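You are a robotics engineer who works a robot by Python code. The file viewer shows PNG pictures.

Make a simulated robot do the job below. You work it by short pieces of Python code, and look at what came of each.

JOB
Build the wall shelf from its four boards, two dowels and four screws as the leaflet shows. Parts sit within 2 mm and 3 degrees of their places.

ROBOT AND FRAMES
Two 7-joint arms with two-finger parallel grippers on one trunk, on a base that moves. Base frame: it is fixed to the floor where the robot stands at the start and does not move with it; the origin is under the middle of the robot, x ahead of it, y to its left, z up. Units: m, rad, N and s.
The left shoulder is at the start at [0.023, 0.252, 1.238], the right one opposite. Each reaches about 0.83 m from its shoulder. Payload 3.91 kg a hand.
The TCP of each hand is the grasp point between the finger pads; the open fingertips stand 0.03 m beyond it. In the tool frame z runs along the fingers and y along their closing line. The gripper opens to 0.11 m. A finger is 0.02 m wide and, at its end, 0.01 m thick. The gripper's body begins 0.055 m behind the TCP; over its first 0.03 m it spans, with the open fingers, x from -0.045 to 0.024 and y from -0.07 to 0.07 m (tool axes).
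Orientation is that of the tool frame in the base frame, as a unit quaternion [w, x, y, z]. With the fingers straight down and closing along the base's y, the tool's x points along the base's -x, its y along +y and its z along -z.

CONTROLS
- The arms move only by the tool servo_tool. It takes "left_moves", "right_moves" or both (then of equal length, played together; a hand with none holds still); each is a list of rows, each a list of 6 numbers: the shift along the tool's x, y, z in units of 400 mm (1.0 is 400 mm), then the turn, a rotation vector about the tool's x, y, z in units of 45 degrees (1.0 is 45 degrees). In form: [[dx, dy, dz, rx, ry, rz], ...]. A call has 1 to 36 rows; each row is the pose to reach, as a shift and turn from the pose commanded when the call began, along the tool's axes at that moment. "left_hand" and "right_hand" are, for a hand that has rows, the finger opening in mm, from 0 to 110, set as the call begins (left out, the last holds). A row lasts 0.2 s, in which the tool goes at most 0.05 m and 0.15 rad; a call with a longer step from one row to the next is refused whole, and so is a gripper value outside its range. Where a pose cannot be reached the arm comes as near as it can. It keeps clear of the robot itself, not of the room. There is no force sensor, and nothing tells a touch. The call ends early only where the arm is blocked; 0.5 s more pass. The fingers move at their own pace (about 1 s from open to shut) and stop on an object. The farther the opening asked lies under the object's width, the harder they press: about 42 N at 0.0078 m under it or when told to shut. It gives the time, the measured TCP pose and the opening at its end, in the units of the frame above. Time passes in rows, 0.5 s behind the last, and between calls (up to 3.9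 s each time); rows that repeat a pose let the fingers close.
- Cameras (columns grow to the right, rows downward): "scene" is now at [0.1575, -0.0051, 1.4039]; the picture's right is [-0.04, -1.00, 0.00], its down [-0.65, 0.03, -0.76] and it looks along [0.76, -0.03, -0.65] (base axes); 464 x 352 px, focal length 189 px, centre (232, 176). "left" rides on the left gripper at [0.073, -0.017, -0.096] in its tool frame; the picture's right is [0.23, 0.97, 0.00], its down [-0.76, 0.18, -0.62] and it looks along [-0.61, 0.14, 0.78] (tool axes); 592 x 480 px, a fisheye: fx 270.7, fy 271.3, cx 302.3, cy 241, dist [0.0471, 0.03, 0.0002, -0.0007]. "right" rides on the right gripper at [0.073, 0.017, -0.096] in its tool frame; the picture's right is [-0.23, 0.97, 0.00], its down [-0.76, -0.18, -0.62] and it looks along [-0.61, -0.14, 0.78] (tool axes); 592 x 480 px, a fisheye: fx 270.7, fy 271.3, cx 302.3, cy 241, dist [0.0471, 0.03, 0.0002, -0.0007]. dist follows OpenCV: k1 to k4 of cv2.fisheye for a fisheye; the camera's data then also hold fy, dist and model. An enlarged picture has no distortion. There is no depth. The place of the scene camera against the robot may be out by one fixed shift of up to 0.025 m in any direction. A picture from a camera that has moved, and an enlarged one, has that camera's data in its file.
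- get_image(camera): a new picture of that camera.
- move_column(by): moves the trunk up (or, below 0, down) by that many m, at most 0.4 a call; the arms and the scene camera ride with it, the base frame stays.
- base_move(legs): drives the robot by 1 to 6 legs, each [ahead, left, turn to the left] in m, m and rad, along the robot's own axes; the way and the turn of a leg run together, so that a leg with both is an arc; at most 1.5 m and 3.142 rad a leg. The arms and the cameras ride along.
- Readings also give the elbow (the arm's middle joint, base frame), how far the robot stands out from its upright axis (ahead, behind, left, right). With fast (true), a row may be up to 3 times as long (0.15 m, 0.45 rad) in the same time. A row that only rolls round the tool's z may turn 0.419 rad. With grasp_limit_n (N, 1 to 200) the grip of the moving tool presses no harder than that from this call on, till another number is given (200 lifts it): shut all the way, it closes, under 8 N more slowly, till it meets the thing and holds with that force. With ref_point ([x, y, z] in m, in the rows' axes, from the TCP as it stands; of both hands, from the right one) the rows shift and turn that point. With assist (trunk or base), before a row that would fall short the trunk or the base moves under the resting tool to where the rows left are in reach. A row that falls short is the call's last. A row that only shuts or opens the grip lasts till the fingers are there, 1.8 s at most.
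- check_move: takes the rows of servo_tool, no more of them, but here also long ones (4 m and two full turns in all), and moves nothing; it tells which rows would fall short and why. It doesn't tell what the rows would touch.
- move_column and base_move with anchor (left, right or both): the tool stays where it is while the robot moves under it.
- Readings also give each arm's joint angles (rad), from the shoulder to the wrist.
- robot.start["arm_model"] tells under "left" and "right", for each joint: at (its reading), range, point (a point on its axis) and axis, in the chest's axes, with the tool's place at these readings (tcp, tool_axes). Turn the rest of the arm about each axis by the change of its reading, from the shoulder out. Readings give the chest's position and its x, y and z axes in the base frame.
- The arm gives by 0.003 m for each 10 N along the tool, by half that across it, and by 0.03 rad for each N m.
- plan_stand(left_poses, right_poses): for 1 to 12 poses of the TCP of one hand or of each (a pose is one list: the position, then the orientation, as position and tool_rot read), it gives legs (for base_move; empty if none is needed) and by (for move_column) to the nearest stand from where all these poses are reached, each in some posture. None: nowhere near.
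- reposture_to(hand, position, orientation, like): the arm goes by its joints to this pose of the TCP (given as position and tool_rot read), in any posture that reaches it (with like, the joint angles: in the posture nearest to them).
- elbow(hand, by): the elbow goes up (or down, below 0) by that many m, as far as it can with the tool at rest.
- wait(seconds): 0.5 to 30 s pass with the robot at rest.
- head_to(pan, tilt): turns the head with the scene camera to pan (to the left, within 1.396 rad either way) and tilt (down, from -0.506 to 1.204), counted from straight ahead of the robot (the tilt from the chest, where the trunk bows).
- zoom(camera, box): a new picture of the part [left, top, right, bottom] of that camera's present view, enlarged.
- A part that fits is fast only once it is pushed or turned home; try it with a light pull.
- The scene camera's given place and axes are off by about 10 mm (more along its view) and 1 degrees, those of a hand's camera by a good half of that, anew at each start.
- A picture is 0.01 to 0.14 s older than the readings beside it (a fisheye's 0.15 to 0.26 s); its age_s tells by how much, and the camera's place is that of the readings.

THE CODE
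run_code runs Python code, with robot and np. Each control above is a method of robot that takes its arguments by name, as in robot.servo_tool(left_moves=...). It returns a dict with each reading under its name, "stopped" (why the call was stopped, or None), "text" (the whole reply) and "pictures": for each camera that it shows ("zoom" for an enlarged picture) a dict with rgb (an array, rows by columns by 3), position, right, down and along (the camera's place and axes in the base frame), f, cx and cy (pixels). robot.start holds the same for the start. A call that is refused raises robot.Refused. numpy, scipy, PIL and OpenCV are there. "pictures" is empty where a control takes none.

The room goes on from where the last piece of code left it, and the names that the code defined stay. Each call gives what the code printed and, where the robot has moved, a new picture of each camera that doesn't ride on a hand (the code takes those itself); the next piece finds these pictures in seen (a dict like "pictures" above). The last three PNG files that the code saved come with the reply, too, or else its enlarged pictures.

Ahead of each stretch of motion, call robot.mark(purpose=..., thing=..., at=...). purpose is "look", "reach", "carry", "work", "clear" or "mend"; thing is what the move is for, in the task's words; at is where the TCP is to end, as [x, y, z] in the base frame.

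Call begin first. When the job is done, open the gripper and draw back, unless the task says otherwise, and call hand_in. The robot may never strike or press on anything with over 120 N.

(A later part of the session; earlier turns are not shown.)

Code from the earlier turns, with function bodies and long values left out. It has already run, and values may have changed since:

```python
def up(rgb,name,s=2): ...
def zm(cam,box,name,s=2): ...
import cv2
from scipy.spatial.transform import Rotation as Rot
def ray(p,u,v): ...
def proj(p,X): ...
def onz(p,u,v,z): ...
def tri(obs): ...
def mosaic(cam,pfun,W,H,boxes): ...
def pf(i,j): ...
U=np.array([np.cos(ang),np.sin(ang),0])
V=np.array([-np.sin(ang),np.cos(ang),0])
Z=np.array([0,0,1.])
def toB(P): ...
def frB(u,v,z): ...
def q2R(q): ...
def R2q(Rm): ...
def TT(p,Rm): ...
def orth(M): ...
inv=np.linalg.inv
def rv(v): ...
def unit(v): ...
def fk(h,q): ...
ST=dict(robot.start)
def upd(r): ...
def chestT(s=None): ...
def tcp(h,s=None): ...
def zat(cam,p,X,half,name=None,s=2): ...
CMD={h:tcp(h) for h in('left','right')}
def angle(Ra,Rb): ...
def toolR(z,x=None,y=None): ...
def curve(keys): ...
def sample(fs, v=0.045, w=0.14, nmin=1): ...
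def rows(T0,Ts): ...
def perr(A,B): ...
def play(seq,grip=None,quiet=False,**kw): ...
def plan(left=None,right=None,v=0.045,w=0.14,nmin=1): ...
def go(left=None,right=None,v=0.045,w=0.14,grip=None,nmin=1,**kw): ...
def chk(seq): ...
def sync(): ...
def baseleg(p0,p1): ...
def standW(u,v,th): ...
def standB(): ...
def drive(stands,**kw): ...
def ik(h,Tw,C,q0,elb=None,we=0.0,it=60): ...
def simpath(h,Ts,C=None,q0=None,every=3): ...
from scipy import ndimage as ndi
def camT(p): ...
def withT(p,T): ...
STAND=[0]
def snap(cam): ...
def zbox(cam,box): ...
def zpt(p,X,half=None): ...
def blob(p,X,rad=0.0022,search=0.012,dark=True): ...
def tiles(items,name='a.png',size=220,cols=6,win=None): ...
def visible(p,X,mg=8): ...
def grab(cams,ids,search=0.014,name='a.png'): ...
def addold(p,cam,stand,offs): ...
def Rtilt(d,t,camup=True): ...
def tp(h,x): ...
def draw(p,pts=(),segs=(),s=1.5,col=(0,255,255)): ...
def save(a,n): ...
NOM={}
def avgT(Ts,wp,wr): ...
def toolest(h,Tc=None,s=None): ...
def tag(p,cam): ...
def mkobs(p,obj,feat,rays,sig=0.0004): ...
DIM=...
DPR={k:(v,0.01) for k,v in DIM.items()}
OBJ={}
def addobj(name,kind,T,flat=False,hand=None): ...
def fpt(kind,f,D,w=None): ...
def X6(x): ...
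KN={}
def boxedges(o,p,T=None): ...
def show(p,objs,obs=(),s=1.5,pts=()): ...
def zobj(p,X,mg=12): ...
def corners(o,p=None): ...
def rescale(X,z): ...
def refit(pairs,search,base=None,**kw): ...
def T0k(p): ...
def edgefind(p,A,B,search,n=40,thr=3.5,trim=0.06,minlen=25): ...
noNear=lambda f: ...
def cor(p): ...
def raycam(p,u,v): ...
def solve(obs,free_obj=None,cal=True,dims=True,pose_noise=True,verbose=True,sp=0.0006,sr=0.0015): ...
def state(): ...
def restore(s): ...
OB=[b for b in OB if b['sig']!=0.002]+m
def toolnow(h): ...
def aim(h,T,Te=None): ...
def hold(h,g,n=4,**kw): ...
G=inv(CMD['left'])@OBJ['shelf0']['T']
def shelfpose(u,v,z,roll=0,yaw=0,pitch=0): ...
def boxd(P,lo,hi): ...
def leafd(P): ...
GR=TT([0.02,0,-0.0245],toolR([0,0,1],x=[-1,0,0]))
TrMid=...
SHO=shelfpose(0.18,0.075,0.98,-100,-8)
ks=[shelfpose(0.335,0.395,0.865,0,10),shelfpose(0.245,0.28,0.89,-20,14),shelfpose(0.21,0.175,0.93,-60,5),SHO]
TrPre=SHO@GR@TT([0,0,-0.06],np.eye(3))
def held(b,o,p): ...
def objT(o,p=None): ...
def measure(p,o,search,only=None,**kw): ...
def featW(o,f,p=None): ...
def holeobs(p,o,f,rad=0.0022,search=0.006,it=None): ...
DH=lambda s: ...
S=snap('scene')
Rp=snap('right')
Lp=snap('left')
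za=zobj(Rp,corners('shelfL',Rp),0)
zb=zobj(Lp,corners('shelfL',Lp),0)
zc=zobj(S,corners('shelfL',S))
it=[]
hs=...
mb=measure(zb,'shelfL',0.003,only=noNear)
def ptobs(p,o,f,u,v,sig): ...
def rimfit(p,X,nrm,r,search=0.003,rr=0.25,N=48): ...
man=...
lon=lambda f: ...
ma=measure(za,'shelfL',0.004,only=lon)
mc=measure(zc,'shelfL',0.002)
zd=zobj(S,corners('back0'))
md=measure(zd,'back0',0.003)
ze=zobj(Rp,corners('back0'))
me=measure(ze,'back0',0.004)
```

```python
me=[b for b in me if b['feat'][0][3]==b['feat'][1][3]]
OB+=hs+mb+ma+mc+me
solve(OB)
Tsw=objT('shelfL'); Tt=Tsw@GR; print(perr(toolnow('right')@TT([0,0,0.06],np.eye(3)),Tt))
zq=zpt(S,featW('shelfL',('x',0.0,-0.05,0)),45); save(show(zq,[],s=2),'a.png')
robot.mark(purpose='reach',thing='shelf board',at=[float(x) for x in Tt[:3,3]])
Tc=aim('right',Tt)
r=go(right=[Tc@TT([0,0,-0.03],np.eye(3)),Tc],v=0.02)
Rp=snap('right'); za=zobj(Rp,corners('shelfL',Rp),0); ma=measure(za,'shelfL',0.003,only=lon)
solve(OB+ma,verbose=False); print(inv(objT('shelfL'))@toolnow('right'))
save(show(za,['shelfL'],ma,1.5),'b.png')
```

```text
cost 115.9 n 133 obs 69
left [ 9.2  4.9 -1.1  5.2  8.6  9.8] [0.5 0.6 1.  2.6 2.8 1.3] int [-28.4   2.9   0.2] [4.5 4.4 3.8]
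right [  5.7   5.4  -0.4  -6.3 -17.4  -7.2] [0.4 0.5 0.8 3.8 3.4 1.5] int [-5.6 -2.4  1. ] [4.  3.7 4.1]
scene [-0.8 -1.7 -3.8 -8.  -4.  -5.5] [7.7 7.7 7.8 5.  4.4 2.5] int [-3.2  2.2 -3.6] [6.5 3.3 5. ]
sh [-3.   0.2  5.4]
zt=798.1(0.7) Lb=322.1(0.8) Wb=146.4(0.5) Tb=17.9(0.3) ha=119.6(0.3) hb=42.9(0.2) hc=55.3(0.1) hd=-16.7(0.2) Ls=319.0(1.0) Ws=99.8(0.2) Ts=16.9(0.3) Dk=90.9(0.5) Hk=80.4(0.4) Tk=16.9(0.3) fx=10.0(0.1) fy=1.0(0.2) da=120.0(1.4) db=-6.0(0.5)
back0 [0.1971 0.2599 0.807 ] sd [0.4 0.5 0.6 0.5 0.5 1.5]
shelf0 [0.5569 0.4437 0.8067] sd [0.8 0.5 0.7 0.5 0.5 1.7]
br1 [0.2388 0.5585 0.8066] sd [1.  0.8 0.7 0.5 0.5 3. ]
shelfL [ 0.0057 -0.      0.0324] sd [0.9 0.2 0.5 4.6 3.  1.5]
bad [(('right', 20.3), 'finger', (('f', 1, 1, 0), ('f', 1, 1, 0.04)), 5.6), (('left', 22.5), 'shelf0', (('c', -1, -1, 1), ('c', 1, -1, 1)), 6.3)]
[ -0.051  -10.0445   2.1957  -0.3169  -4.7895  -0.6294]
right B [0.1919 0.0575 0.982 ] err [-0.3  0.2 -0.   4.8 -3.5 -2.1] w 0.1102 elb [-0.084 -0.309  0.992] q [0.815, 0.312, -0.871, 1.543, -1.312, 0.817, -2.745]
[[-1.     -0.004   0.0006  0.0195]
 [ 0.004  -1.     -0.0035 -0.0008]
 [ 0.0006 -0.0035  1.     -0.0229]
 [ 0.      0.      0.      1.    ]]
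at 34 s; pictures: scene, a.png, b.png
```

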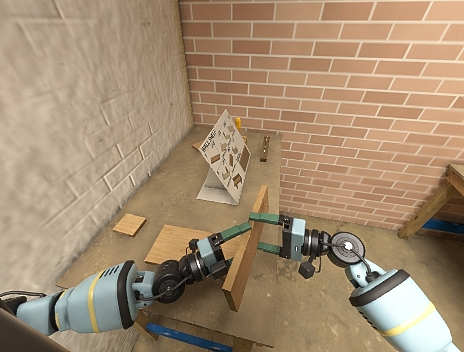

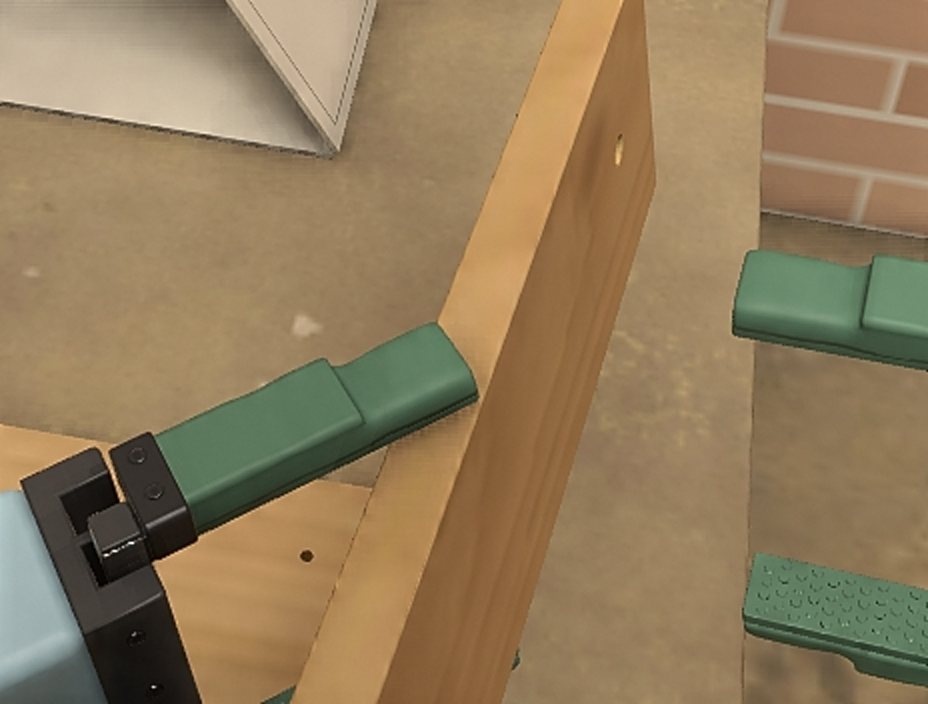

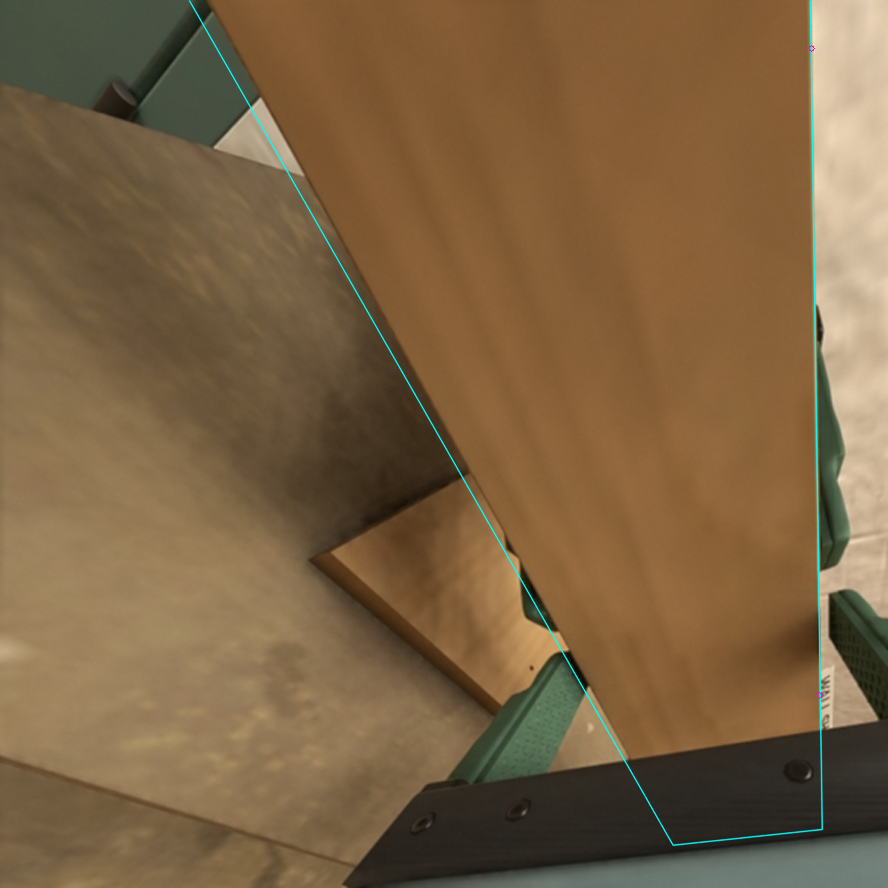

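```python
ma=measure(za,'shelfL',0.007,only=lon,thr=6)
solve(OB+ma); D=inv(objT('shelfL'))@toolnow('right'); print(D, KN[za['key']]*1000)
save(show(za,['shelfL'],ma,1.5),'b.png')
```

```text
cost 127.6 n 145 obs 71
left [ 9.2  5.2 -2.1  4.7  8.7  9.7] [0.5 0.6 0.9 2.6 2.8 1.3] int [-29.9   2.6  -1.2] [4.5 4.4 3.8]
right [  5.8   5.8  -1.5  -6.1 -17.8  -7.3] [0.4 0.5 0.7 3.6 3.4 1.5] int [-7.3 -2.   0.3] [3.8 3.7 4.1]
scene [-0.9 -1.7 -4.1 -7.7 -4.5 -5.2] [7.7 7.7 7.8 5.  4.4 2.5] int [-3.2  2.6 -3.4] [6.5 3.3 5. ]
sh [-3.3  0.2  5.6]
zt=798.6(0.7) Lb=322.3(0.8) Wb=146.4(0.5) Tb=17.9(0.3) ha=119.6(0.3) hb=42.9(0.2) hc=55.3(0.1) hd=-16.7(0.2) Ls=319.2(1.0) Ws=99.8(0.2) Ts=16.9(0.3) Dk=90.9(0.5) Hk=80.4(0.4) Tk=16.9(0.3) fx=10.0(0.1) fy=1.3(0.2) da=120.3(1.4) db=-6.0(0.5)
back0 [0.1967 0.26   0.8074] sd [0.4 0.5 0.6 0.5 0.5 1.5]
shelf0 [0.5567 0.4437 0.8072] sd [0.8 0.5 0.7 0.5 0.5 1.7]
br1 [0.2384 0.5587 0.807 ] sd [1.  0.8 0.7 0.5 0.5 3. ]
shelfL [ 0.006  -0.      0.0315] sd [0.9 0.2 0.4 4.5 2.9 1.5]
bad [(('right', 20.3), 'finger', (('f', 1, 1, 0), ('f', 1, 1, 0.04)), 5.7), (('left', 22.5), 'shelf0', (('c', -1, -1, 1), ('c', 1, -1, 1)), 6.8), (('right', 34.1), 'shelfL', (('c', -1, -1, -1), ('c', 1, -1, -1)), 5.1)]
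[[-1.     -0.0024 -0.0002  0.0198]
 [ 0.0024 -1.     -0.0022  0.0003]
 [-0.0002 -0.0022  1.     -0.025 ]
 [ 0.      0.      0.      1.    ]] [ 0.1489  0.5134 -0.6998 -0.1358  0.0447 -0.1382]
at 34 s; pictures: b.png
```

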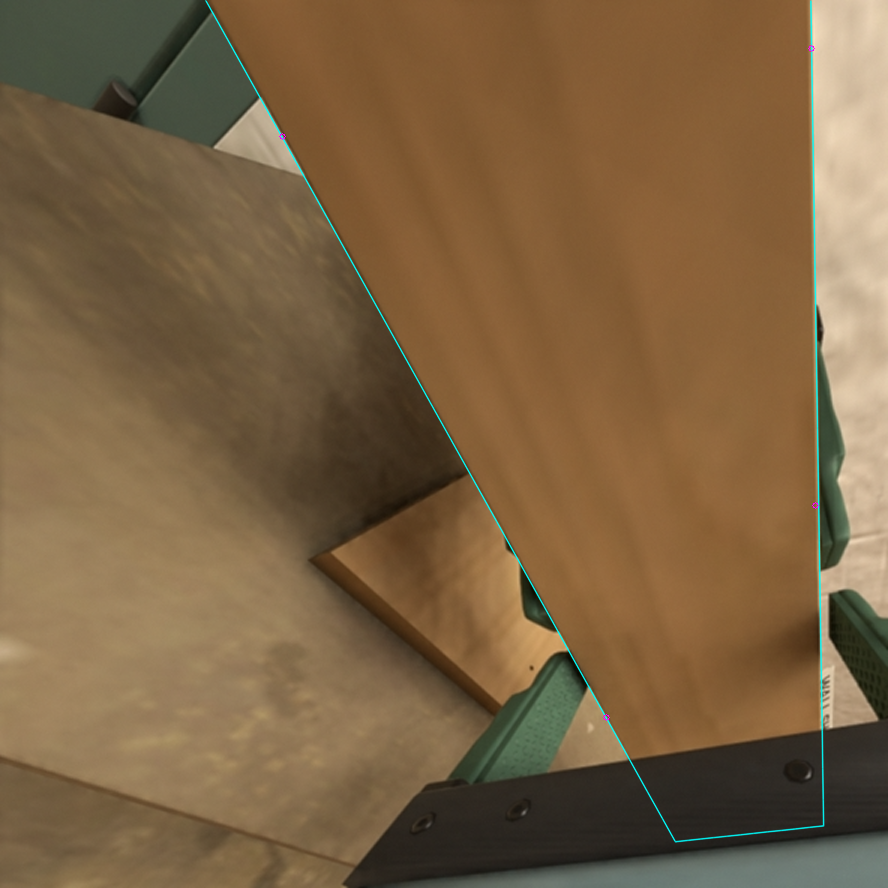

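```python
OB+=ma
robot.mark(purpose='carry',thing='shelf board',at=[float(x) for x in tcp('right')[:3,3]])
r=hold('right',88,1)
assert abs(ST['right_width']-0.1)<0.003
GRr=inv(toolnow('right'))@objT('shelfL')
r=hold('left',110,1)
addobj('shelfR','shelf',GRr,hand='right'); OBJ['shelfR']['flat']=OBJ['shelfL']['flat']
def RB(): x,y,h=ST['robot x, y, heading']; return TT([x,y,0],rv(Z*h))
ex,ey,ez=np.eye(3)
Tb=OBJ['br1']['T']; d=unit(-Tb[:3,1]*[1,1,0]); print(np.degrees(np.arctan2(d@V,d@U)))
def tipgrasp(c,d,t,h=0.003,camup=True):
    Rr=Rtilt(d,t,camup); low=Rr@np.array([-0.01 if camup else 0.01,0,0.03]); c=np.array(c,float); c[2]=DIM['zt']+h
    return TT(c-low,Rr)
Tg1=tipgrasp(Tb[:3,3]+d*0.003,d,55); Tp1=TT(Tg1[:3,3]+Z*0.045-d*0.02,Tg1[:3,:3])
n=objT('shelfR')[:3,2]
k1=TT(CMD['left'][:3,3]+n*0.04,CMD['left'][:3,:3])
k2=TT(frB(0.185,0.36,0.94),Rot.from_matrix([CMD['left'][:3,:3],Tp1[:3,:3]]).mean([0.4,0.6]).as_matrix())
ShCar=RB()@TT([0.40,-0.13,0.95],np.stack([-ey,-ex,-ez],1))
ShMid=shelfpose(0.175,-0.01,0.955,-150,-35)
seq=plan(left=[k1,k2,Tp1],right=[CMD['right']@TT([0,0,-0.012],np.eye(3)),ShMid@inv(GRr),ShCar@inv(GRr)]); print(len(seq['left']))
q=simpath('left',seq['left']+[Tg1],every=2); q=simpath('right',seq['right'],every=3); chk(seq)
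```

```text
right B [0.1922 0.0576 0.9821] err [-0.   0.2  0.1  4.8 -3.5 -2.1] w 0.0995 elb [-0.084 -0.309  0.992] q [0.815, 0.312, -0.871, 1.541, -1.312, 0.817, -2.745]
left B [0.1506 0.1043 0.9767] err [-2.1  1.1  1.2  2.   1.9 -1.8] w 0.1098 elb [-0.131  0.507  0.993] q [0.3, 0.778, -0.812, 2.061, -1.937, -0.216, 1.075]
-2.9385408716949577
18
0 e0.0000 [ 0.34  0.84 -0.86  2.05 -1.97 -0.28  1.15] elb [-0.12  0.52  1.01] wr [0.04 0.27 0.95]
2 e0.0000 [ 0.36  1.05 -0.89  2.05 -2.02 -0.33  1.24] elb [-0.12  0.57  1.06] wr [0.05 0.33 0.96]
4 e0.0000 [ 0.27  1.18 -0.76  2.09 -1.92 -0.22  1.07] elb [-0.14  0.59  1.1 ] wr [0.05 0.38 0.98]
6 e0.0000 [-0.13  0.95 -0.14  2.14 -1.75  0.24  0.62] elb [-0.21  0.57  1.05] wr [0.05 0.4  1.01]
8 e0.0000 [-0.2   0.96 -0.    2.17 -2.07  0.38  0.78] elb [-0.22  0.58  1.06] wr [0.05 0.42 1.03]
10 e0.0000 [-0.29  0.99  0.11  2.16 -2.22  0.45  0.76] elb [-0.23  0.58  1.07] wr [0.04 0.44 1.03]
12 e0.0000 [-0.39  1.04  0.2   2.07 -2.31  0.43  0.68] elb [-0.23  0.6   1.09] wr [0.04 0.48 1.03]
14 e0.0000 [-0.46  1.06  0.24  1.93 -2.4   0.36  0.57] elb [-0.24  0.6   1.1 ] wr [0.05 0.53 1.01]
16 e0.0000 [-0.44  1.06  0.23  1.79 -2.49  0.31  0.5 ] elb [-0.24  0.6   1.1 ] wr [0.05 0.56 0.99]
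18 e0.0000 [-0.21  1.02 -0.01  1.59 -2.54  0.23  0.46] elb [-0.21  0.59  1.07] wr [0.07 0.57 0.94]
0 e0.0000 [ 0.82  0.36 -0.86  1.59 -1.32  0.82 -2.71] elb [-0.09 -0.32  0.99] wr [ 0.16 -0.14  1.02]
3 e0.0000 [ 0.98  0.59 -1.02  1.83 -1.7   0.82 -2.07] elb [-0.08 -0.39  1.05] wr [ 0.14 -0.18  1.09]
6 e0.0000 [ 1.15  0.53 -1.16  1.88 -2.05  1.12 -1.54] elb [-0.04 -0.38  1.08] wr [ 0.13 -0.13  1.13]
9 e0.0000 [ 1.21  0.51 -1.18  1.91 -2.13  1.4  -1.17] elb [-0.03 -0.37  1.09] wr [ 0.12 -0.11  1.15]
12 e0.0000 [ 1.2   0.55 -1.15  1.97 -2.1   1.61 -0.79] elb [-0.04 -0.38  1.09] wr [ 0.12 -0.13  1.16]
15 e0.0000 [ 1.18  0.6  -1.11  1.99 -2.02  1.79 -0.47] elb [-0.05 -0.4   1.09] wr [ 0.11 -0.15  1.16]
17 e0.0000 [ 1.17  0.61 -1.1   1.98 -1.98  1.84 -0.38] elb [-0.05 -0.4   1.09] wr [ 0.12 -0.15  1.16]
every row is in reach
at 35 s; pictures: scene
```

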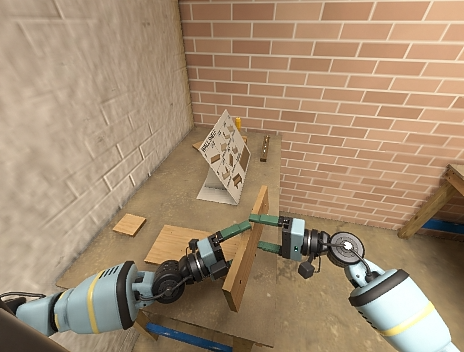

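```python
for dz in(-0.05,-0.08):
    e=np.array(ST['left_elbow'])+Z*dz-V*(-dz*1.2)
    q0,er,pw=ik('left',CMD['left'],chestT(),ST['left_joint angles'],elb=e); print(dz,q0,er,toB(pw[3]))
    q=simpath('left',seq['left']+[Tg1],q0=q0,every=3)
```

```text
-0.05 [ 0.205   0.6938 -0.6741  2.0558 -2.3815 -0.119   1.4598] 1.009010884357504e-08 [-0.1554  0.493   0.9754]
0 e0.0000 [ 0.21  0.75 -0.69  2.05 -2.37 -0.17  1.49] elb [-0.15  0.51  0.99] wr [0.04 0.27 0.95]
3 e0.0000 [ 0.16  1.04 -0.62  2.07 -2.36 -0.18  1.5 ] elb [-0.15  0.57  1.06] wr [0.05 0.36 0.97]
6 e0.0000 [-0.03  1.15 -0.35  2.14 -2.4   0.04  1.37] elb [-0.17  0.6   1.09] wr [0.05 0.4  1.01]
9 e0.0000 [-0.23  1.2  -0.1   2.17 -2.54  0.25  1.3 ] elb [-0.19  0.61  1.12] wr [0.05 0.43 1.03]
12 e0.0000 [-0.48  1.25  0.13  2.07 -2.69  0.29  1.22] elb [-0.2   0.62  1.15] wr [0.04 0.48 1.03]
15 e0.0000 [-0.53  1.22  0.18  1.85 -2.86  0.25  1.08] elb [-0.21  0.62  1.14] wr [0.05 0.55 0.99]
18 e0.0000 [-0.2   1.11 -0.11  1.59 -2.86  0.19  0.88] elb [-0.2   0.6   1.09] wr [0.07 0.57 0.94]
-0.08 [ 0.1837  0.6725 -0.6422  2.0558 -2.6055 -0.1014  1.6697] 1.1211832074560824e-08 [-0.1612  0.4886  0.9712]
0 e0.0000 [ 0.18  0.72 -0.64  2.05 -2.59 -0.14  1.69] elb [-0.16  0.5   0.98] wr [0.04 0.27 0.95]
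3 e0.0000 [ 0.11  1.   -0.55  2.07 -2.59 -0.15  1.7 ] elb [-0.16  0.57  1.05] wr [0.05 0.36 0.97]
6 e0.0000 [-0.02  1.16 -0.37  2.14 -2.64  0.03  1.61] elb [-0.17  0.6   1.1 ] wr [0.05 0.4  1.01]
9 e0.0000 [-0.21  1.26 -0.16  2.17 -2.75  0.22  1.55] elb [-0.18  0.61  1.13] wr [0.05 0.43 1.03]
12 e0.0000 [-0.51  1.31  0.12  2.07 -2.86  0.27  1.43] elb [-0.19  0.62  1.16] wr [0.04 0.48 1.03]
15 e0.0000 [-0.53  1.22  0.18  1.85 -2.86  0.25  1.08] elb [-0.21  0.62  1.14] wr [0.05 0.55 0.99]
18 e0.0000 [-0.2   1.11 -0.11  1.59 -2.86  0.19  0.88] elb [-0.2   0.6   1.09] wr [0.07 0.57 0.94]
at 35 s; pictures: none, as the robot has not moved
```

```python
k1=TT(CMD['left'][:3,3]+n*0.04,CMD['left'][:3,:3])
k2=TT(frB(0.19,0.20,0.94),Rot.from_matrix([CMD['left'][:3,:3],Tp1[:3,:3]]).mean([0.6,0.4]).as_matrix())
ShCar=RB()@TT([0.40,-0.15,0.95],np.stack([-ey,-ex,-ez],1))
ShMid=shelfpose(0.17,-0.035,0.96,-150,-30)
fl=curve([CMD['left'],k1,k2]); fr=curve([CMD['right'],CMD['right']@TT([0,0,-0.025],np.eye(3)),ShMid@inv(GRr),ShCar@inv(GRr)])
seq=plan(left=lambda s:fl(min(1,s*1.0)**0.8),right=fr,w=0.13)
fing=np.array([[x,y,z,1] for x in(-.01,.01) for y in(-.068,-.055,.055,.068) for z in(0.03,0,-0.05)]+[[x,y,z,1] for x in(-.045,.024) for y in(-.07,0,.07) for z in(-0.055,-0.1)]+[[.095,y,-0.08,1] for y in(-.04,0.01)])
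print([round(float(boxd((fing@(inv(Tr@GRr)@Tl).T)[:,:3],[-.16,-.05,-.009],[.16,.05,.009]).min()),3) for Tl,Tr in zip(seq['left'],seq['right'])])
q=simpath('left',seq['left'],every=4)
C=chestT(); C[:3,3]+=-0.11*V-0.01*U; k2s=k2.copy(); k2s[:3,3]+=-0.11*V-0.01*U
s2=sample({'left':curve([k2s,Tp1])}); q=simpath('left',s2['left']+[Tg1],C=C,q0=q)
```

```text
[0.013, 0.055, 0.087, 0.104, 0.11, 0.112, 0.113, 0.116, 0.121, 0.114, 0.111, 0.11, 0.103, 0.1, 0.101, 0.106, 0.117, 0.131, 0.142, 0.147]
0 e0.0000 [ 0.33  0.83 -0.86  2.05 -1.97 -0.27  1.14] elb [-0.13  0.52  1.01] wr [0.04 0.27 0.95]
4 e0.0000 [ 0.35  1.   -0.88  2.05 -2.   -0.31  1.21] elb [-0.12  0.56  1.05] wr [0.05 0.32 0.95]
8 e0.0000 [ 0.25  0.99 -0.71  2.07 -1.9  -0.13  0.99] elb [-0.14  0.56  1.05] wr [0.05 0.33 0.97]
12 e0.0000 [ 0.07  0.79 -0.38  2.09 -1.98  0.2   0.85] elb [-0.18  0.53  1.  ] wr [0.06 0.33 0.98]
16 e0.0000 [ 0.04  0.71 -0.29  2.11 -2.18  0.38  0.9 ] elb [-0.19  0.51  0.98] wr [0.06 0.33 0.99]
19 e0.0000 [ 0.04  0.7  -0.27  2.12 -2.24  0.43  0.91] elb [-0.19  0.51  0.98] wr [0.06 0.33 0.99]
0 e0.0000 [ 0.02  0.74 -0.25  2.12 -2.23  0.42  0.89] elb [-0.2   0.41  0.99] wr [0.05 0.23 1.  ]
3 e0.0000 [-0.17  1.07 -0.11  2.05 -2.13  0.27  0.8 ] elb [-0.21  0.48  1.08] wr [0.05 0.33 1.  ]
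6 e0.0000 [-0.5   1.33  0.1   1.88 -2.11  0.06  0.71] elb [-0.2   0.51  1.17] wr [0.05 0.43 1.  ]
9 e0.0000 [-0.72  1.44  0.21  1.6  -2.16 -0.11  0.63] elb [-0.18  0.52  1.2 ] wr [0.05 0.52 0.99]
12 e0.0000 [-0.42  1.46 -0.14  1.39 -2.22 -0.19  0.6 ] elb [-0.17  0.52  1.19] wr [0.05 0.57 0.98]
13 e0.0000 [ 0.18  1.32 -0.68  1.19 -2.56 -0.21  0.86] elb [-0.15  0.5   1.14] wr [0.07 0.57 0.94]
at 35 s; pictures: none, as the robot has not moved
```

```python
robot.mark(purpose='carry',thing='shelf board',at=[float(x) for x in (ShCar@inv(GRr))[:3,3]])
r=play(seq)
Rp=snap('right'); it=[]; hs=[]
for i in range(4): hs+=holeobs(Rp,'back0',('h',i,1),search=0.008,it=it)
Lp=snap('left')
for i in range(4): hs+=holeobs(Lp,'back0',('h',i,1),search=0.008,it=it)
S=snap('scene')
for i in range(4): hs+=holeobs(S,'back0',('h',i,1),search=0.008,it=it)
for p in(S,Rp):
    for sg in(-1,1): holeobs(p,'shelfR',DH(sg),0.004,0.008,it)
tiles(it,'c.png')
za=zobj(Rp,corners('shelfR',Rp),0); zc=zobj(S,corners('shelfR',S))
ma=measure(za,'shelfR',0.003,only=lon,thr=6); mc=measure(zc,'shelfR',0.002)
save(show(za,['shelfR'],ma,1.3),'a.png'); save(show(zc,['shelfR'],mc,2),'b.png')
```

```text
left B [0.1895 0.2019 0.942 ] err [ 0.4  1.9  2.  -3.2  1.2 -3.2] w 0.1098 elb [-0.193  0.509  0.982] q [0.042, 0.707, -0.265, 2.117, -2.218, 0.419, 0.892]
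right B [ 0.1139 -0.1732  0.9743] err [-1.  -0.5  1.2  0.8  0.3  3.7] w 0.0995 elb [-0.06  -0.423  1.114] q [1.223, 0.693, -1.147, 2.005, -1.934, 1.778, -0.393]
at 40 s; pictures: scene, c.png, a.png, b.png
```

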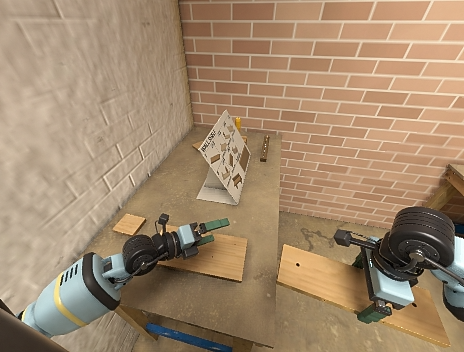

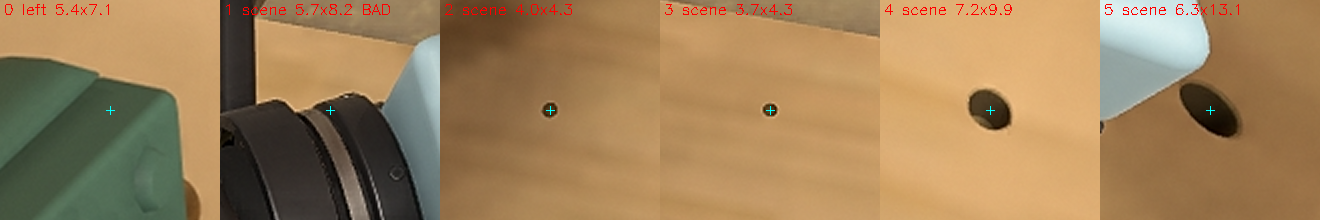

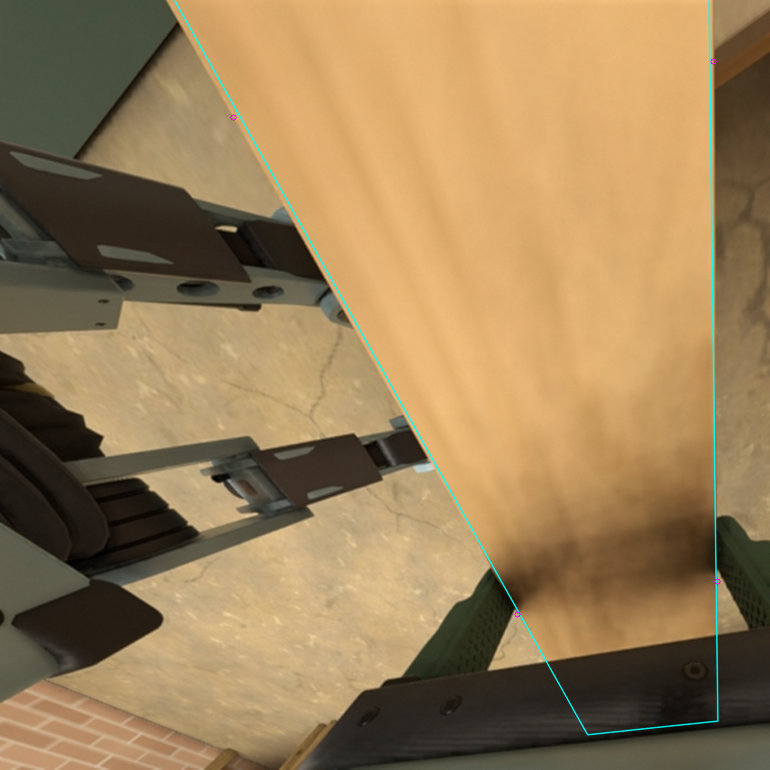

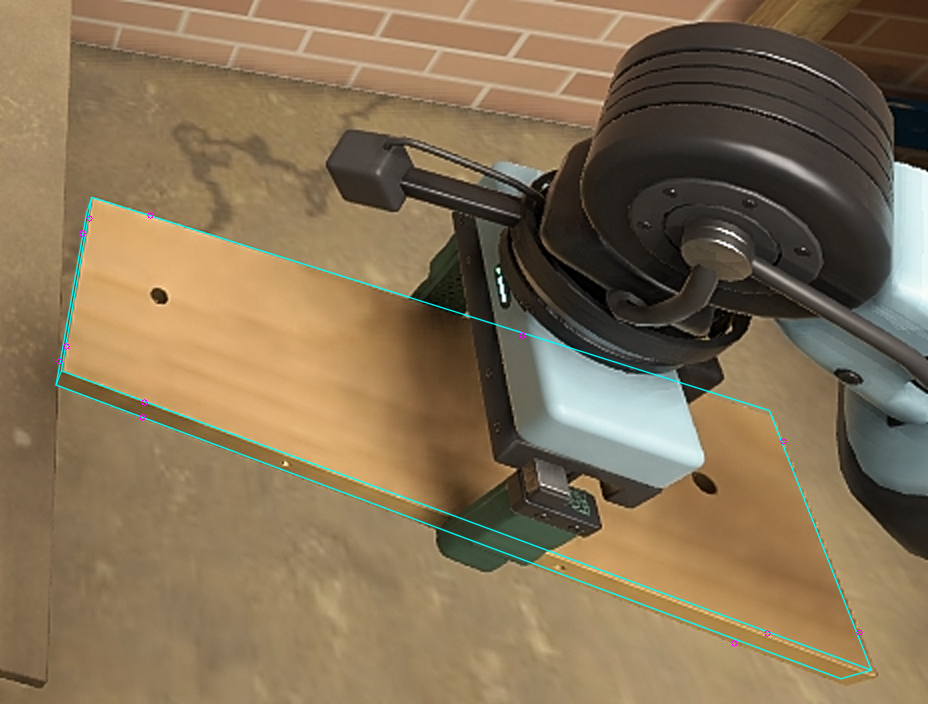

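```python
hs=[b for b in hs if b['cam']!='left']
def rimobs(p,o,f,nloc,r,search=0.003,it=None,rr=0.2):
    X=featW(o,f,p)
    if not visible(cor(p),X,2): return []
    z=zpt(cor(p),X,39 if p['cam']=='scene' else 45); C,R_,uv,ring=rimfit(z,X,objT(o,p)[:3,:3]@np.array(nloc,float),r,search,rr)
    if it is not None:
        a=z['rgb'].copy()
        for x in ring[::3]: a[int(np.clip(x[1],0,a.shape[0]-1)),int(np.clip(x[0],0,a.shape[1]-1))]=(0,255,255)
        it.append((dict(z,rgb=a),uv[0],uv[1],'%d %s d=%.1f'%(len(it),p['cam'],2e3*R_)))
    return [ptobs(z,o,f,uv[0],uv[1],max(0.0002,0.4/z['f']))]
it=[]; h2=rimobs(S,'shelfR',DH(-1),[0,0,-1],0.0045,it=it)+rimobs(S,'shelfR',DH(1),[0,0,-1],0.0045,0.004,it=it); tiles(it,'c.png',win=30)
OBJ['shelfR']['flat']=lambda T,D,Ob:[T[1,3]/0.0003,T[1,0]/0.003,T[1,2]/0.01]
mc=[b for b in mc if not(b['feat'][0][1]==-1 and b['feat'][1][1]==-1 and b['feat'][0][3]==1)]
solve(OB+hs+ma+mc+h2); mc=measure(zc,'shelfR',0.0015); mc=[b for b in mc if not(b['feat'][0][1]==-1 and b['feat'][1][1]==-1 and b['feat'][0][3]==1)]
OB+=hs+ma+mc+h2; solve(OB); print(OBJ['shelfR']['T'])
save(show(zc,['shelfR'],mc,2),'b.png')
robot.mark(purpose='reach',thing='first bracket',at=[float(x) for x in Tg1[:3,3]])
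r=drive([(-0.268,-0.06,-7.7)]); STAND[0]+=1
if not r['stopped']:
    seq=plan(left=Tp1); q=simpath('left',seq['left']+[Tg1])
```

```text
cost 137.8 n 163 obs 82
left [ 9.2  5.3 -1.9  5.8  9.2  9.7] [0.4 0.6 0.9 2.5 2.7 1.2] int [-29.1   2.6  -0.6] [4.5 4.4 3.7]
right [  5.5   5.8  -1.3  -5.1 -16.2  -7.2] [0.4 0.5 0.7 3.2 3.3 1.4] int [-7.4 -2.5  0.8] [3.4 3.4 3.9]
scene [-1.2 -1.8 -3.4 -7.9 -4.4 -6.6] [7.7 7.7 7.8 4.7 3.1 2. ] int [-0.2  3.6 -4. ] [5.3 2.4 4.8]
sh [-2.8  1.   5.1]
zt=798.7(0.7) Lb=322.1(0.8) Wb=146.3(0.5) Tb=17.8(0.3) ha=119.5(0.3) hb=42.8(0.2) hc=55.3(0.1) hd=-16.7(0.2) Ls=319.6(0.9) Ws=99.8(0.2) Ts=16.9(0.3) Dk=90.8(0.5) Hk=80.4(0.3) Tk=16.9(0.3) fx=10.0(0.1) fy=1.3(0.2) da=119.1(0.4) db=-5.0(0.3)
shelf0 [0.5567 0.4437 0.8073] sd [0.8 0.5 0.7 0.5 0.5 1.7]
br1 [0.2381 0.5584 0.8072] sd [1.  0.8 0.7 0.5 0.5 2.9]
shelfL [ 0.0062 -0.      0.0319] sd [0.7 0.2 0.4 4.2 2.4 1.4]
shelfR [0.0203 0.0003 0.0214] sd [1.2 0.2 0.5 6.7 3.5 1.6]
bad [(('right', 20.3), 'finger', (('f', 1, 1, 0), ('f', 1, 1, 0.04)), 5.3), (('left', 22.5), 'shelf0', (('c', -1, -1, 1), ('c', 1, -1, 1)), 6.3), (('right', 34.1), 'shelfL', (('c', -1, -1, -1), ('c', 1, -1, -1)), 5.4)]
cost 135.7 n 163 obs 82
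left [ 9.2  5.3 -1.9  5.7  9.2  9.7] [0.4 0.6 0.9 2.5 2.7 1.2] int [-29.1   2.6  -0.7] [4.5 4.4 3.7]
right [  5.5   5.9  -1.3  -5.1 -16.2  -7.1] [0.4 0.5 0.7 3.2 3.3 1.4] int [-7.5 -2.7  0.7] [3.4 3.4 3.9]
scene [-1.2 -1.8 -3.3 -7.9 -4.5 -6.6] [7.7 7.7 7.8 4.7 3.1 2. ] int [ 0.5  3.6 -3.9] [5.3 2.4 4.8]
sh [-2.6  1.   5. ]
zt=798.8(0.7) Lb=322.1(0.8) Wb=146.2(0.5) Tb=17.8(0.3) ha=119.5(0.3) hb=42.8(0.2) hc=55.3(0.1) hd=-16.7(0.2) Ls=319.6(0.9) Ws=99.8(0.2) Ts=16.8(0.3) Dk=90.8(0.5) Hk=80.4(0.3) Tk=16.9(0.3) fx=10.0(0.1) fy=1.3(0.2) da=119.1(0.4) db=-5.1(0.3)
shelf0 [0.5566 0.4437 0.8073] sd [0.8 0.5 0.7 0.5 0.5 1.7]
br1 [0.238  0.5584 0.8072] sd [1.  0.8 0.7 0.5 0.5 2.9]
shelfL [ 0.0062 -0.      0.0319] sd [0.7 0.2 0.4 4.2 2.4 1.4]
shelfR [0.0203 0.0003 0.0214] sd [1.2 0.2 0.5 6.7 3.5 1.6]
bad [(('right', 20.3), 'finger', (('f', 1, 1, 0), ('f', 1, 1, 0.04)), 5.3), (('left', 22.5), 'shelf0', (('c', -1, -1, 1), ('c', 1, -1, 1)), 6.3), (('right', 34.1), 'shelfL', (('c', -1, -1, -1), ('c', 1, -1, -1)), 5.5)]
[[-1.      0.0023  0.0051  0.0203]
 [-0.0023 -1.     -0.0009  0.0003]
 [ 0.0051 -0.0009  1.      0.0214]
 [ 0.      0.      0.      1.    ]]
stopped None stand [-0.2677 -0.0605 -7.2575] chest [-0.006, -0.1091, 1.2472] [0.8246, -0.5283, -0.2024]
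0 e0.0000 [ 0.02  0.75 -0.24  2.12 -2.21  0.41  0.88] elb [-0.2   0.41  0.99] wr [0.05 0.23 1.  ]
3 e0.0000 [-0.18  1.08 -0.1   2.05 -2.11  0.26  0.78] elb [-0.21  0.48  1.08] wr [0.05 0.33 1.  ]
6 e0.0000 [-0.53  1.34  0.12  1.88 -2.09  0.04  0.7 ] elb [-0.2   0.51  1.17] wr [0.05 0.43 1.  ]
9 e0.0000 [-0.77  1.45  0.24  1.6  -2.14 -0.12  0.62] elb [-0.18  0.52  1.2 ] wr [0.05 0.52 0.99]
12 e0.0000 [-0.43  1.47 -0.14  1.39 -2.18 -0.21  0.58] elb [-0.17  0.52  1.2 ] wr [0.05 0.57 0.98]
13 e0.0000 [ 0.17  1.32 -0.67  1.19 -2.55 -0.21  0.85] elb [-0.15  0.5   1.14] wr [0.07 0.57 0.94]
at 42 s; pictures: scene, c.png, b.png
```

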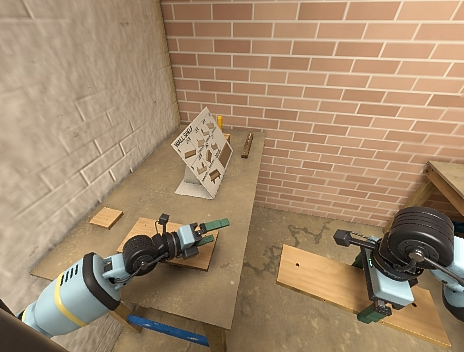

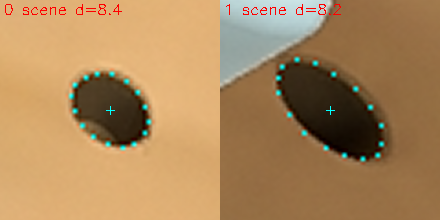

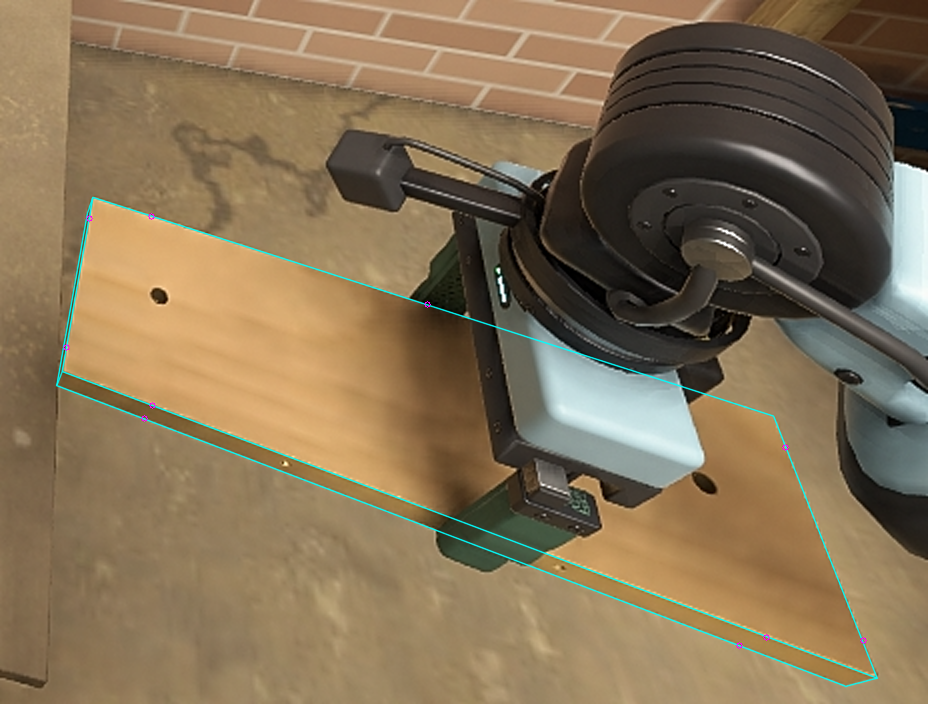

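```python
r=play(seq,grip={'left':106})
Lp=snap('left'); S=snap('scene')
za=zobj(Lp,corners('br1'),25); zc=zobj(S,corners('br1')); zd=zobj(S,corners('back0'))
ma=measure(za,'br1',0.005,thr=5); mc=measure(zc,'br1',0.004); md=measure(zd,'back0',0.004)
it=[];hs=[]
for i in range(4): hs+=holeobs(S,'back0',('h',i,1),search=0.008,it=it)
solve(OB+ma+hs); mc=measure(zc,'br1',0.002); md=measure(zd,'back0',0.002)
save(show(za,['br1'],ma,1.3),'a.png'); save(np.hstack([show(zc,['br1'],mc,1.6),show(zd,['back0'],md,1.6)]),'b.png')
```

```text
left B [0.2052 0.5594 0.8719] err [ 1.8 -2.1 -0.1 -3.7  0.4 -4.1] w 0.1059 elb [-0.167  0.515  1.191] q [-0.291, 1.463, -0.276, 1.367, -2.243, -0.206, 0.635]
cost 147.1 n 178 obs 91
left [ 9.1  4.9 -0.5  7.   8.5 10.2] [0.4 0.5 0.9 2.2 2.7 1.2] int [-25.8   3.    2. ] [4.3 4.1 3.3]
right [  5.5   5.3  -0.3  -5.9 -16.3  -7. ] [0.4 0.5 0.7 3.2 3.2 1.4] int [-6.2 -2.4  2.1] [3.3 3.3 3.7]
scene [-1.3 -1.6 -2.2 -9.  -2.9 -7.6] [7.7 7.7 7.8 4.6 2.7 1.7] int [ 3.1  4.1 -5.9] [4.9 2.2 4.7]
sh [-2.4  2.1  4. ]
zt=798.7(0.6) Lb=321.4(0.7) Wb=146.1(0.4) Tb=17.9(0.3) ha=119.3(0.2) hb=42.8(0.2) hc=55.2(0.1) hd=-16.7(0.2) Ls=320.0(0.8) Ws=99.8(0.2) Ts=16.9(0.3) Dk=90.4(0.3) Hk=80.4(0.3) Tk=16.8(0.3) fx=9.9(0.1) fy=1.0(0.2) da=119.2(0.4) db=-5.2(0.3)
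shelf0 [0.5549 0.442  0.8073] sd [0.9 0.8 0.6 0.5 0.5 1.7]
br1 [0.236  0.5555 0.8072] sd [0.6 0.7 0.6 0.5 0.5 1.8]
shelfL [ 0.0055 -0.0001  0.0325] sd [0.8 0.2 0.5 3.9 2.3 1.4]
shelfR [0.0184 0.0003 0.0221] sd [1.3 0.2 0.6 6.6 3.5 1.6]
bad [(('right', 20.3), 'finger', (('f', 1, 1, 0), ('f', 1, 1, 0.04)), 5.4), (('left', 22.5), 'shelf0', (('c', -1, -1, 1), ('c', 1, -1, 1)), 4.9), (('right', 34.1), 'shelfL', (('c', -1, -1, -1), ('c', 1, -1, -1)), 5.0), (('left', 44.7), 'br1', (('c', -1, 1, -1), ('c', 1, 1, -1)), 33.4)]
at 45 s; pictures: scene, a.png, b.png
```

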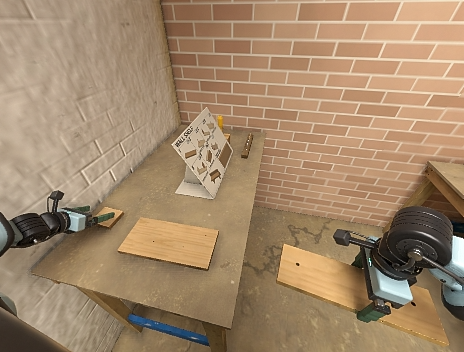

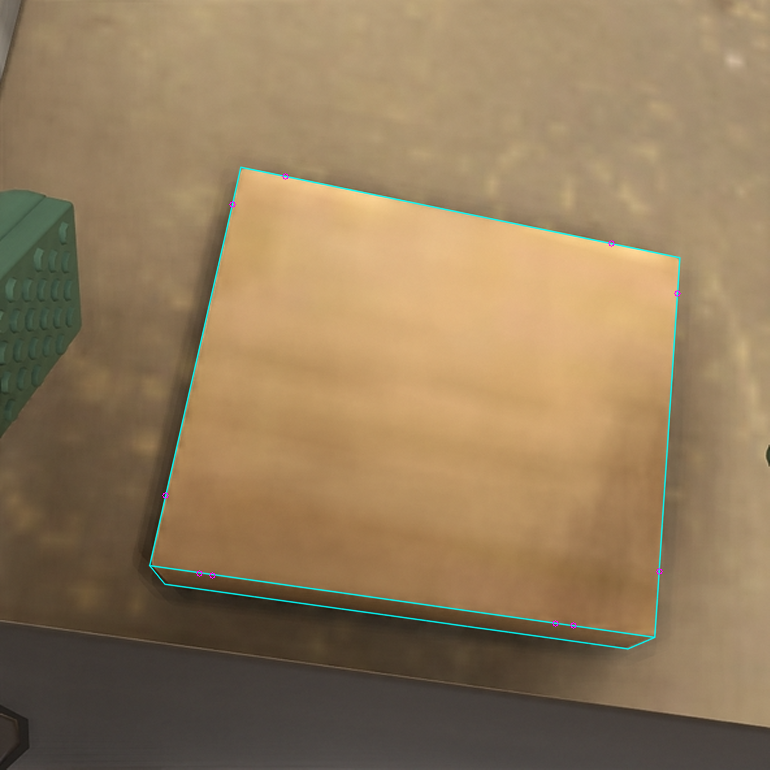

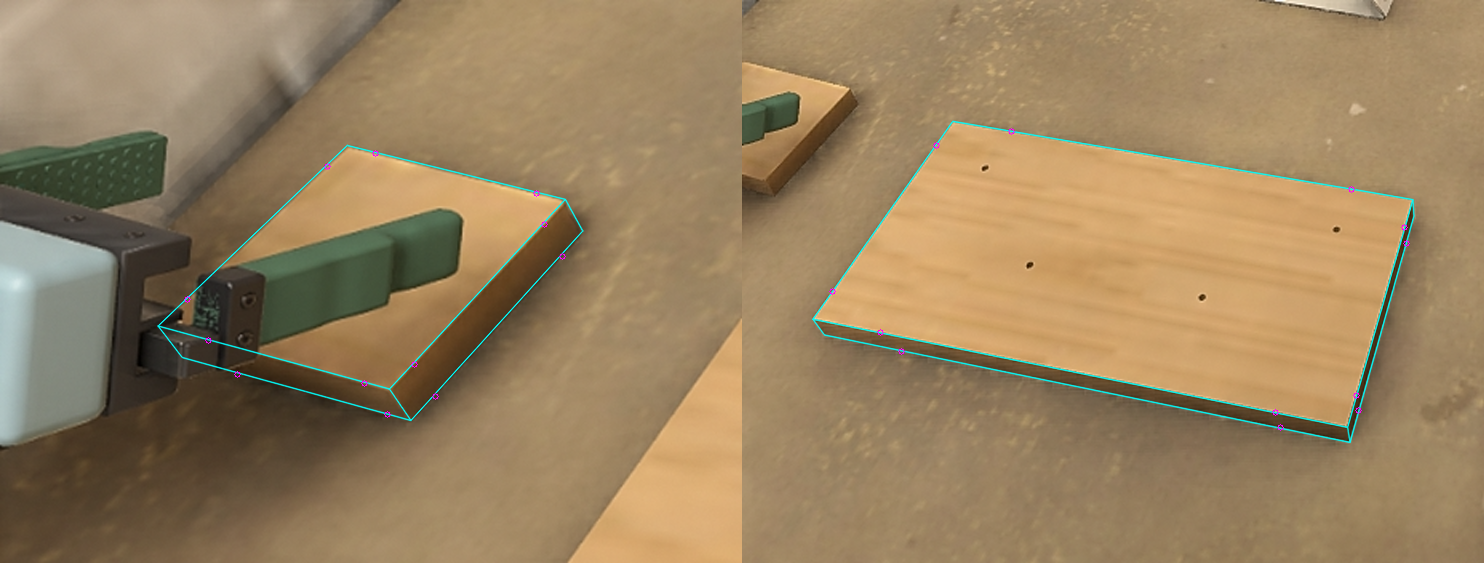

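```python
ma=[b for b in ma if b['res']<6]
OB+=ma+hs+mc+md; solve(OB,verbose=False); OB=[b for b in OB if b['res']<8]
Tb=OBJ['br1']['T']; d=unit(-Tb[:3,1]*[1,1,0]); print(np.degrees(np.arctan2(d@V,d@U)),toB(Tb[:3,3]),DIM['zt'])
Tg1=tipgrasp(Tb[:3,3]+d*0.003,d,55,0.002)
robot.mark(purpose='reach',thing='first bracket',at=[float(x) for x in Tg1[:3,3]])
Tc=avgT([aim('left',Tg1),Tg1],[1,0.5],[1,0.5])
r=go(left=Tc,v=0.02)
print(perr(toolest('left'),Tg1))
r=hold('left',78,1)
G1=inv(toolest('left'))@Tb; addobj('br1L','brk',G1,hand='left'); OBJ['br1L']['flat']=lambda T,D,Ob:[T[1,3]/0.0003,T[1,1]/0.003,T[1,2]/0.02]
Lp=snap('left'); za=zobj(Lp,corners('br1L',Lp),35); ma=measure(za,'br1L',0.003,thr=5,only=lambda f:f[0][3]==1 and f[1][3]==1)
solve(OB+ma); print(OBJ['br1L']['T'])
save(show(za,['br1L'],ma,1.5),'a.png')
```

```text
-2.599141025695878 [0.2359 0.5555 0.8073] 0.7988200144690015
left B [0.2187 0.5566 0.8256] err [-0.1 -0.7 -1.  -2.1 -0.  -7.3] w 0.1059 elb [-0.157  0.5    1.14 ] q [0.141, 1.316, -0.646, 1.203, -2.52, -0.202, 0.812]
[-2.1485  0.5527 -0.214  -0.3439 -0.1625 -2.7715]
left B [0.2187 0.5561 0.8254] err [-0.3 -1.1 -1.2 -2.5 -0.8  2. ] w 0.0897 elb [-0.162  0.499  1.142] q [0.126, 1.311, -0.623, 1.21, -2.508, -0.188, 0.798]
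cost 147.8 n 184 obs 106
left [ 9.3  4.9 -0.4  7.9  8.7  9.8] [0.4 0.5 0.8 2.1 2.6 1.2] int [-24.7   1.5   2.8] [4.2 3.9 3.2]
right [  5.5   5.3  -0.4  -5.2 -16.3  -7. ] [0.4 0.5 0.7 3.1 3.2 1.4] int [-6.4 -2.7  3. ] [3.3 3.2 3.5]
scene [-1.  -1.4 -2.  -9.3 -2.4 -7.6] [7.7 7.7 7.8 4.4 2.5 1.6] int [ 4.6  3.1 -7.4] [4.6 2.  4.4]
sh [-2.4  2.   3.5]
zt=798.8(0.6) Lb=321.3(0.6) Wb=146.0(0.4) Tb=17.9(0.3) ha=119.3(0.2) hb=42.9(0.2) hc=55.2(0.1) hd=-16.6(0.1) Ls=320.2(0.8) Ws=99.7(0.2) Ts=16.9(0.2) Dk=90.2(0.2) Hk=80.3(0.2) Tk=16.9(0.2) fx=10.0(0.1) fy=1.0(0.2) da=119.3(0.4) db=-5.2(0.2)
br1 [0.2359 0.5555 0.8073] sd [0.6 0.6 0.6 0.5 0.5 1.6]
shelfL [ 0.0055 -0.0001  0.0323] sd [0.7 0.2 0.5 3.9 2.3 1.4]
shelfR [0.0183 0.0003 0.022 ] sd [1.2 0.2 0.6 6.5 3.5 1.6]
br1L [-0.0041 -0.0001  0.0234] sd [0.1 0.4 0.5 3.6 4.4 1.6]
bad [(('right', 20.3), 'finger', (('f', 1, 1, 0), ('f', 1, 1, 0.04)), 5.5), (('left', 22.5), 'shelf0', (('c', -1, -1, 1), ('c', 1, -1, 1)), 4.5), (('right', 34.1), 'shelfL', (('c', -1, -1, -1), ('c', 1, -1, -1)), 5.0)]
[[ 0.0036 -0.5672  0.8236 -0.0041]
 [-1.     -0.0024  0.0028 -0.0001]
 [ 0.0004 -0.8236 -0.5672  0.0234]
 [ 0.      0.      0.      1.    ]]
at 46 s; pictures: scene, a.png
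```

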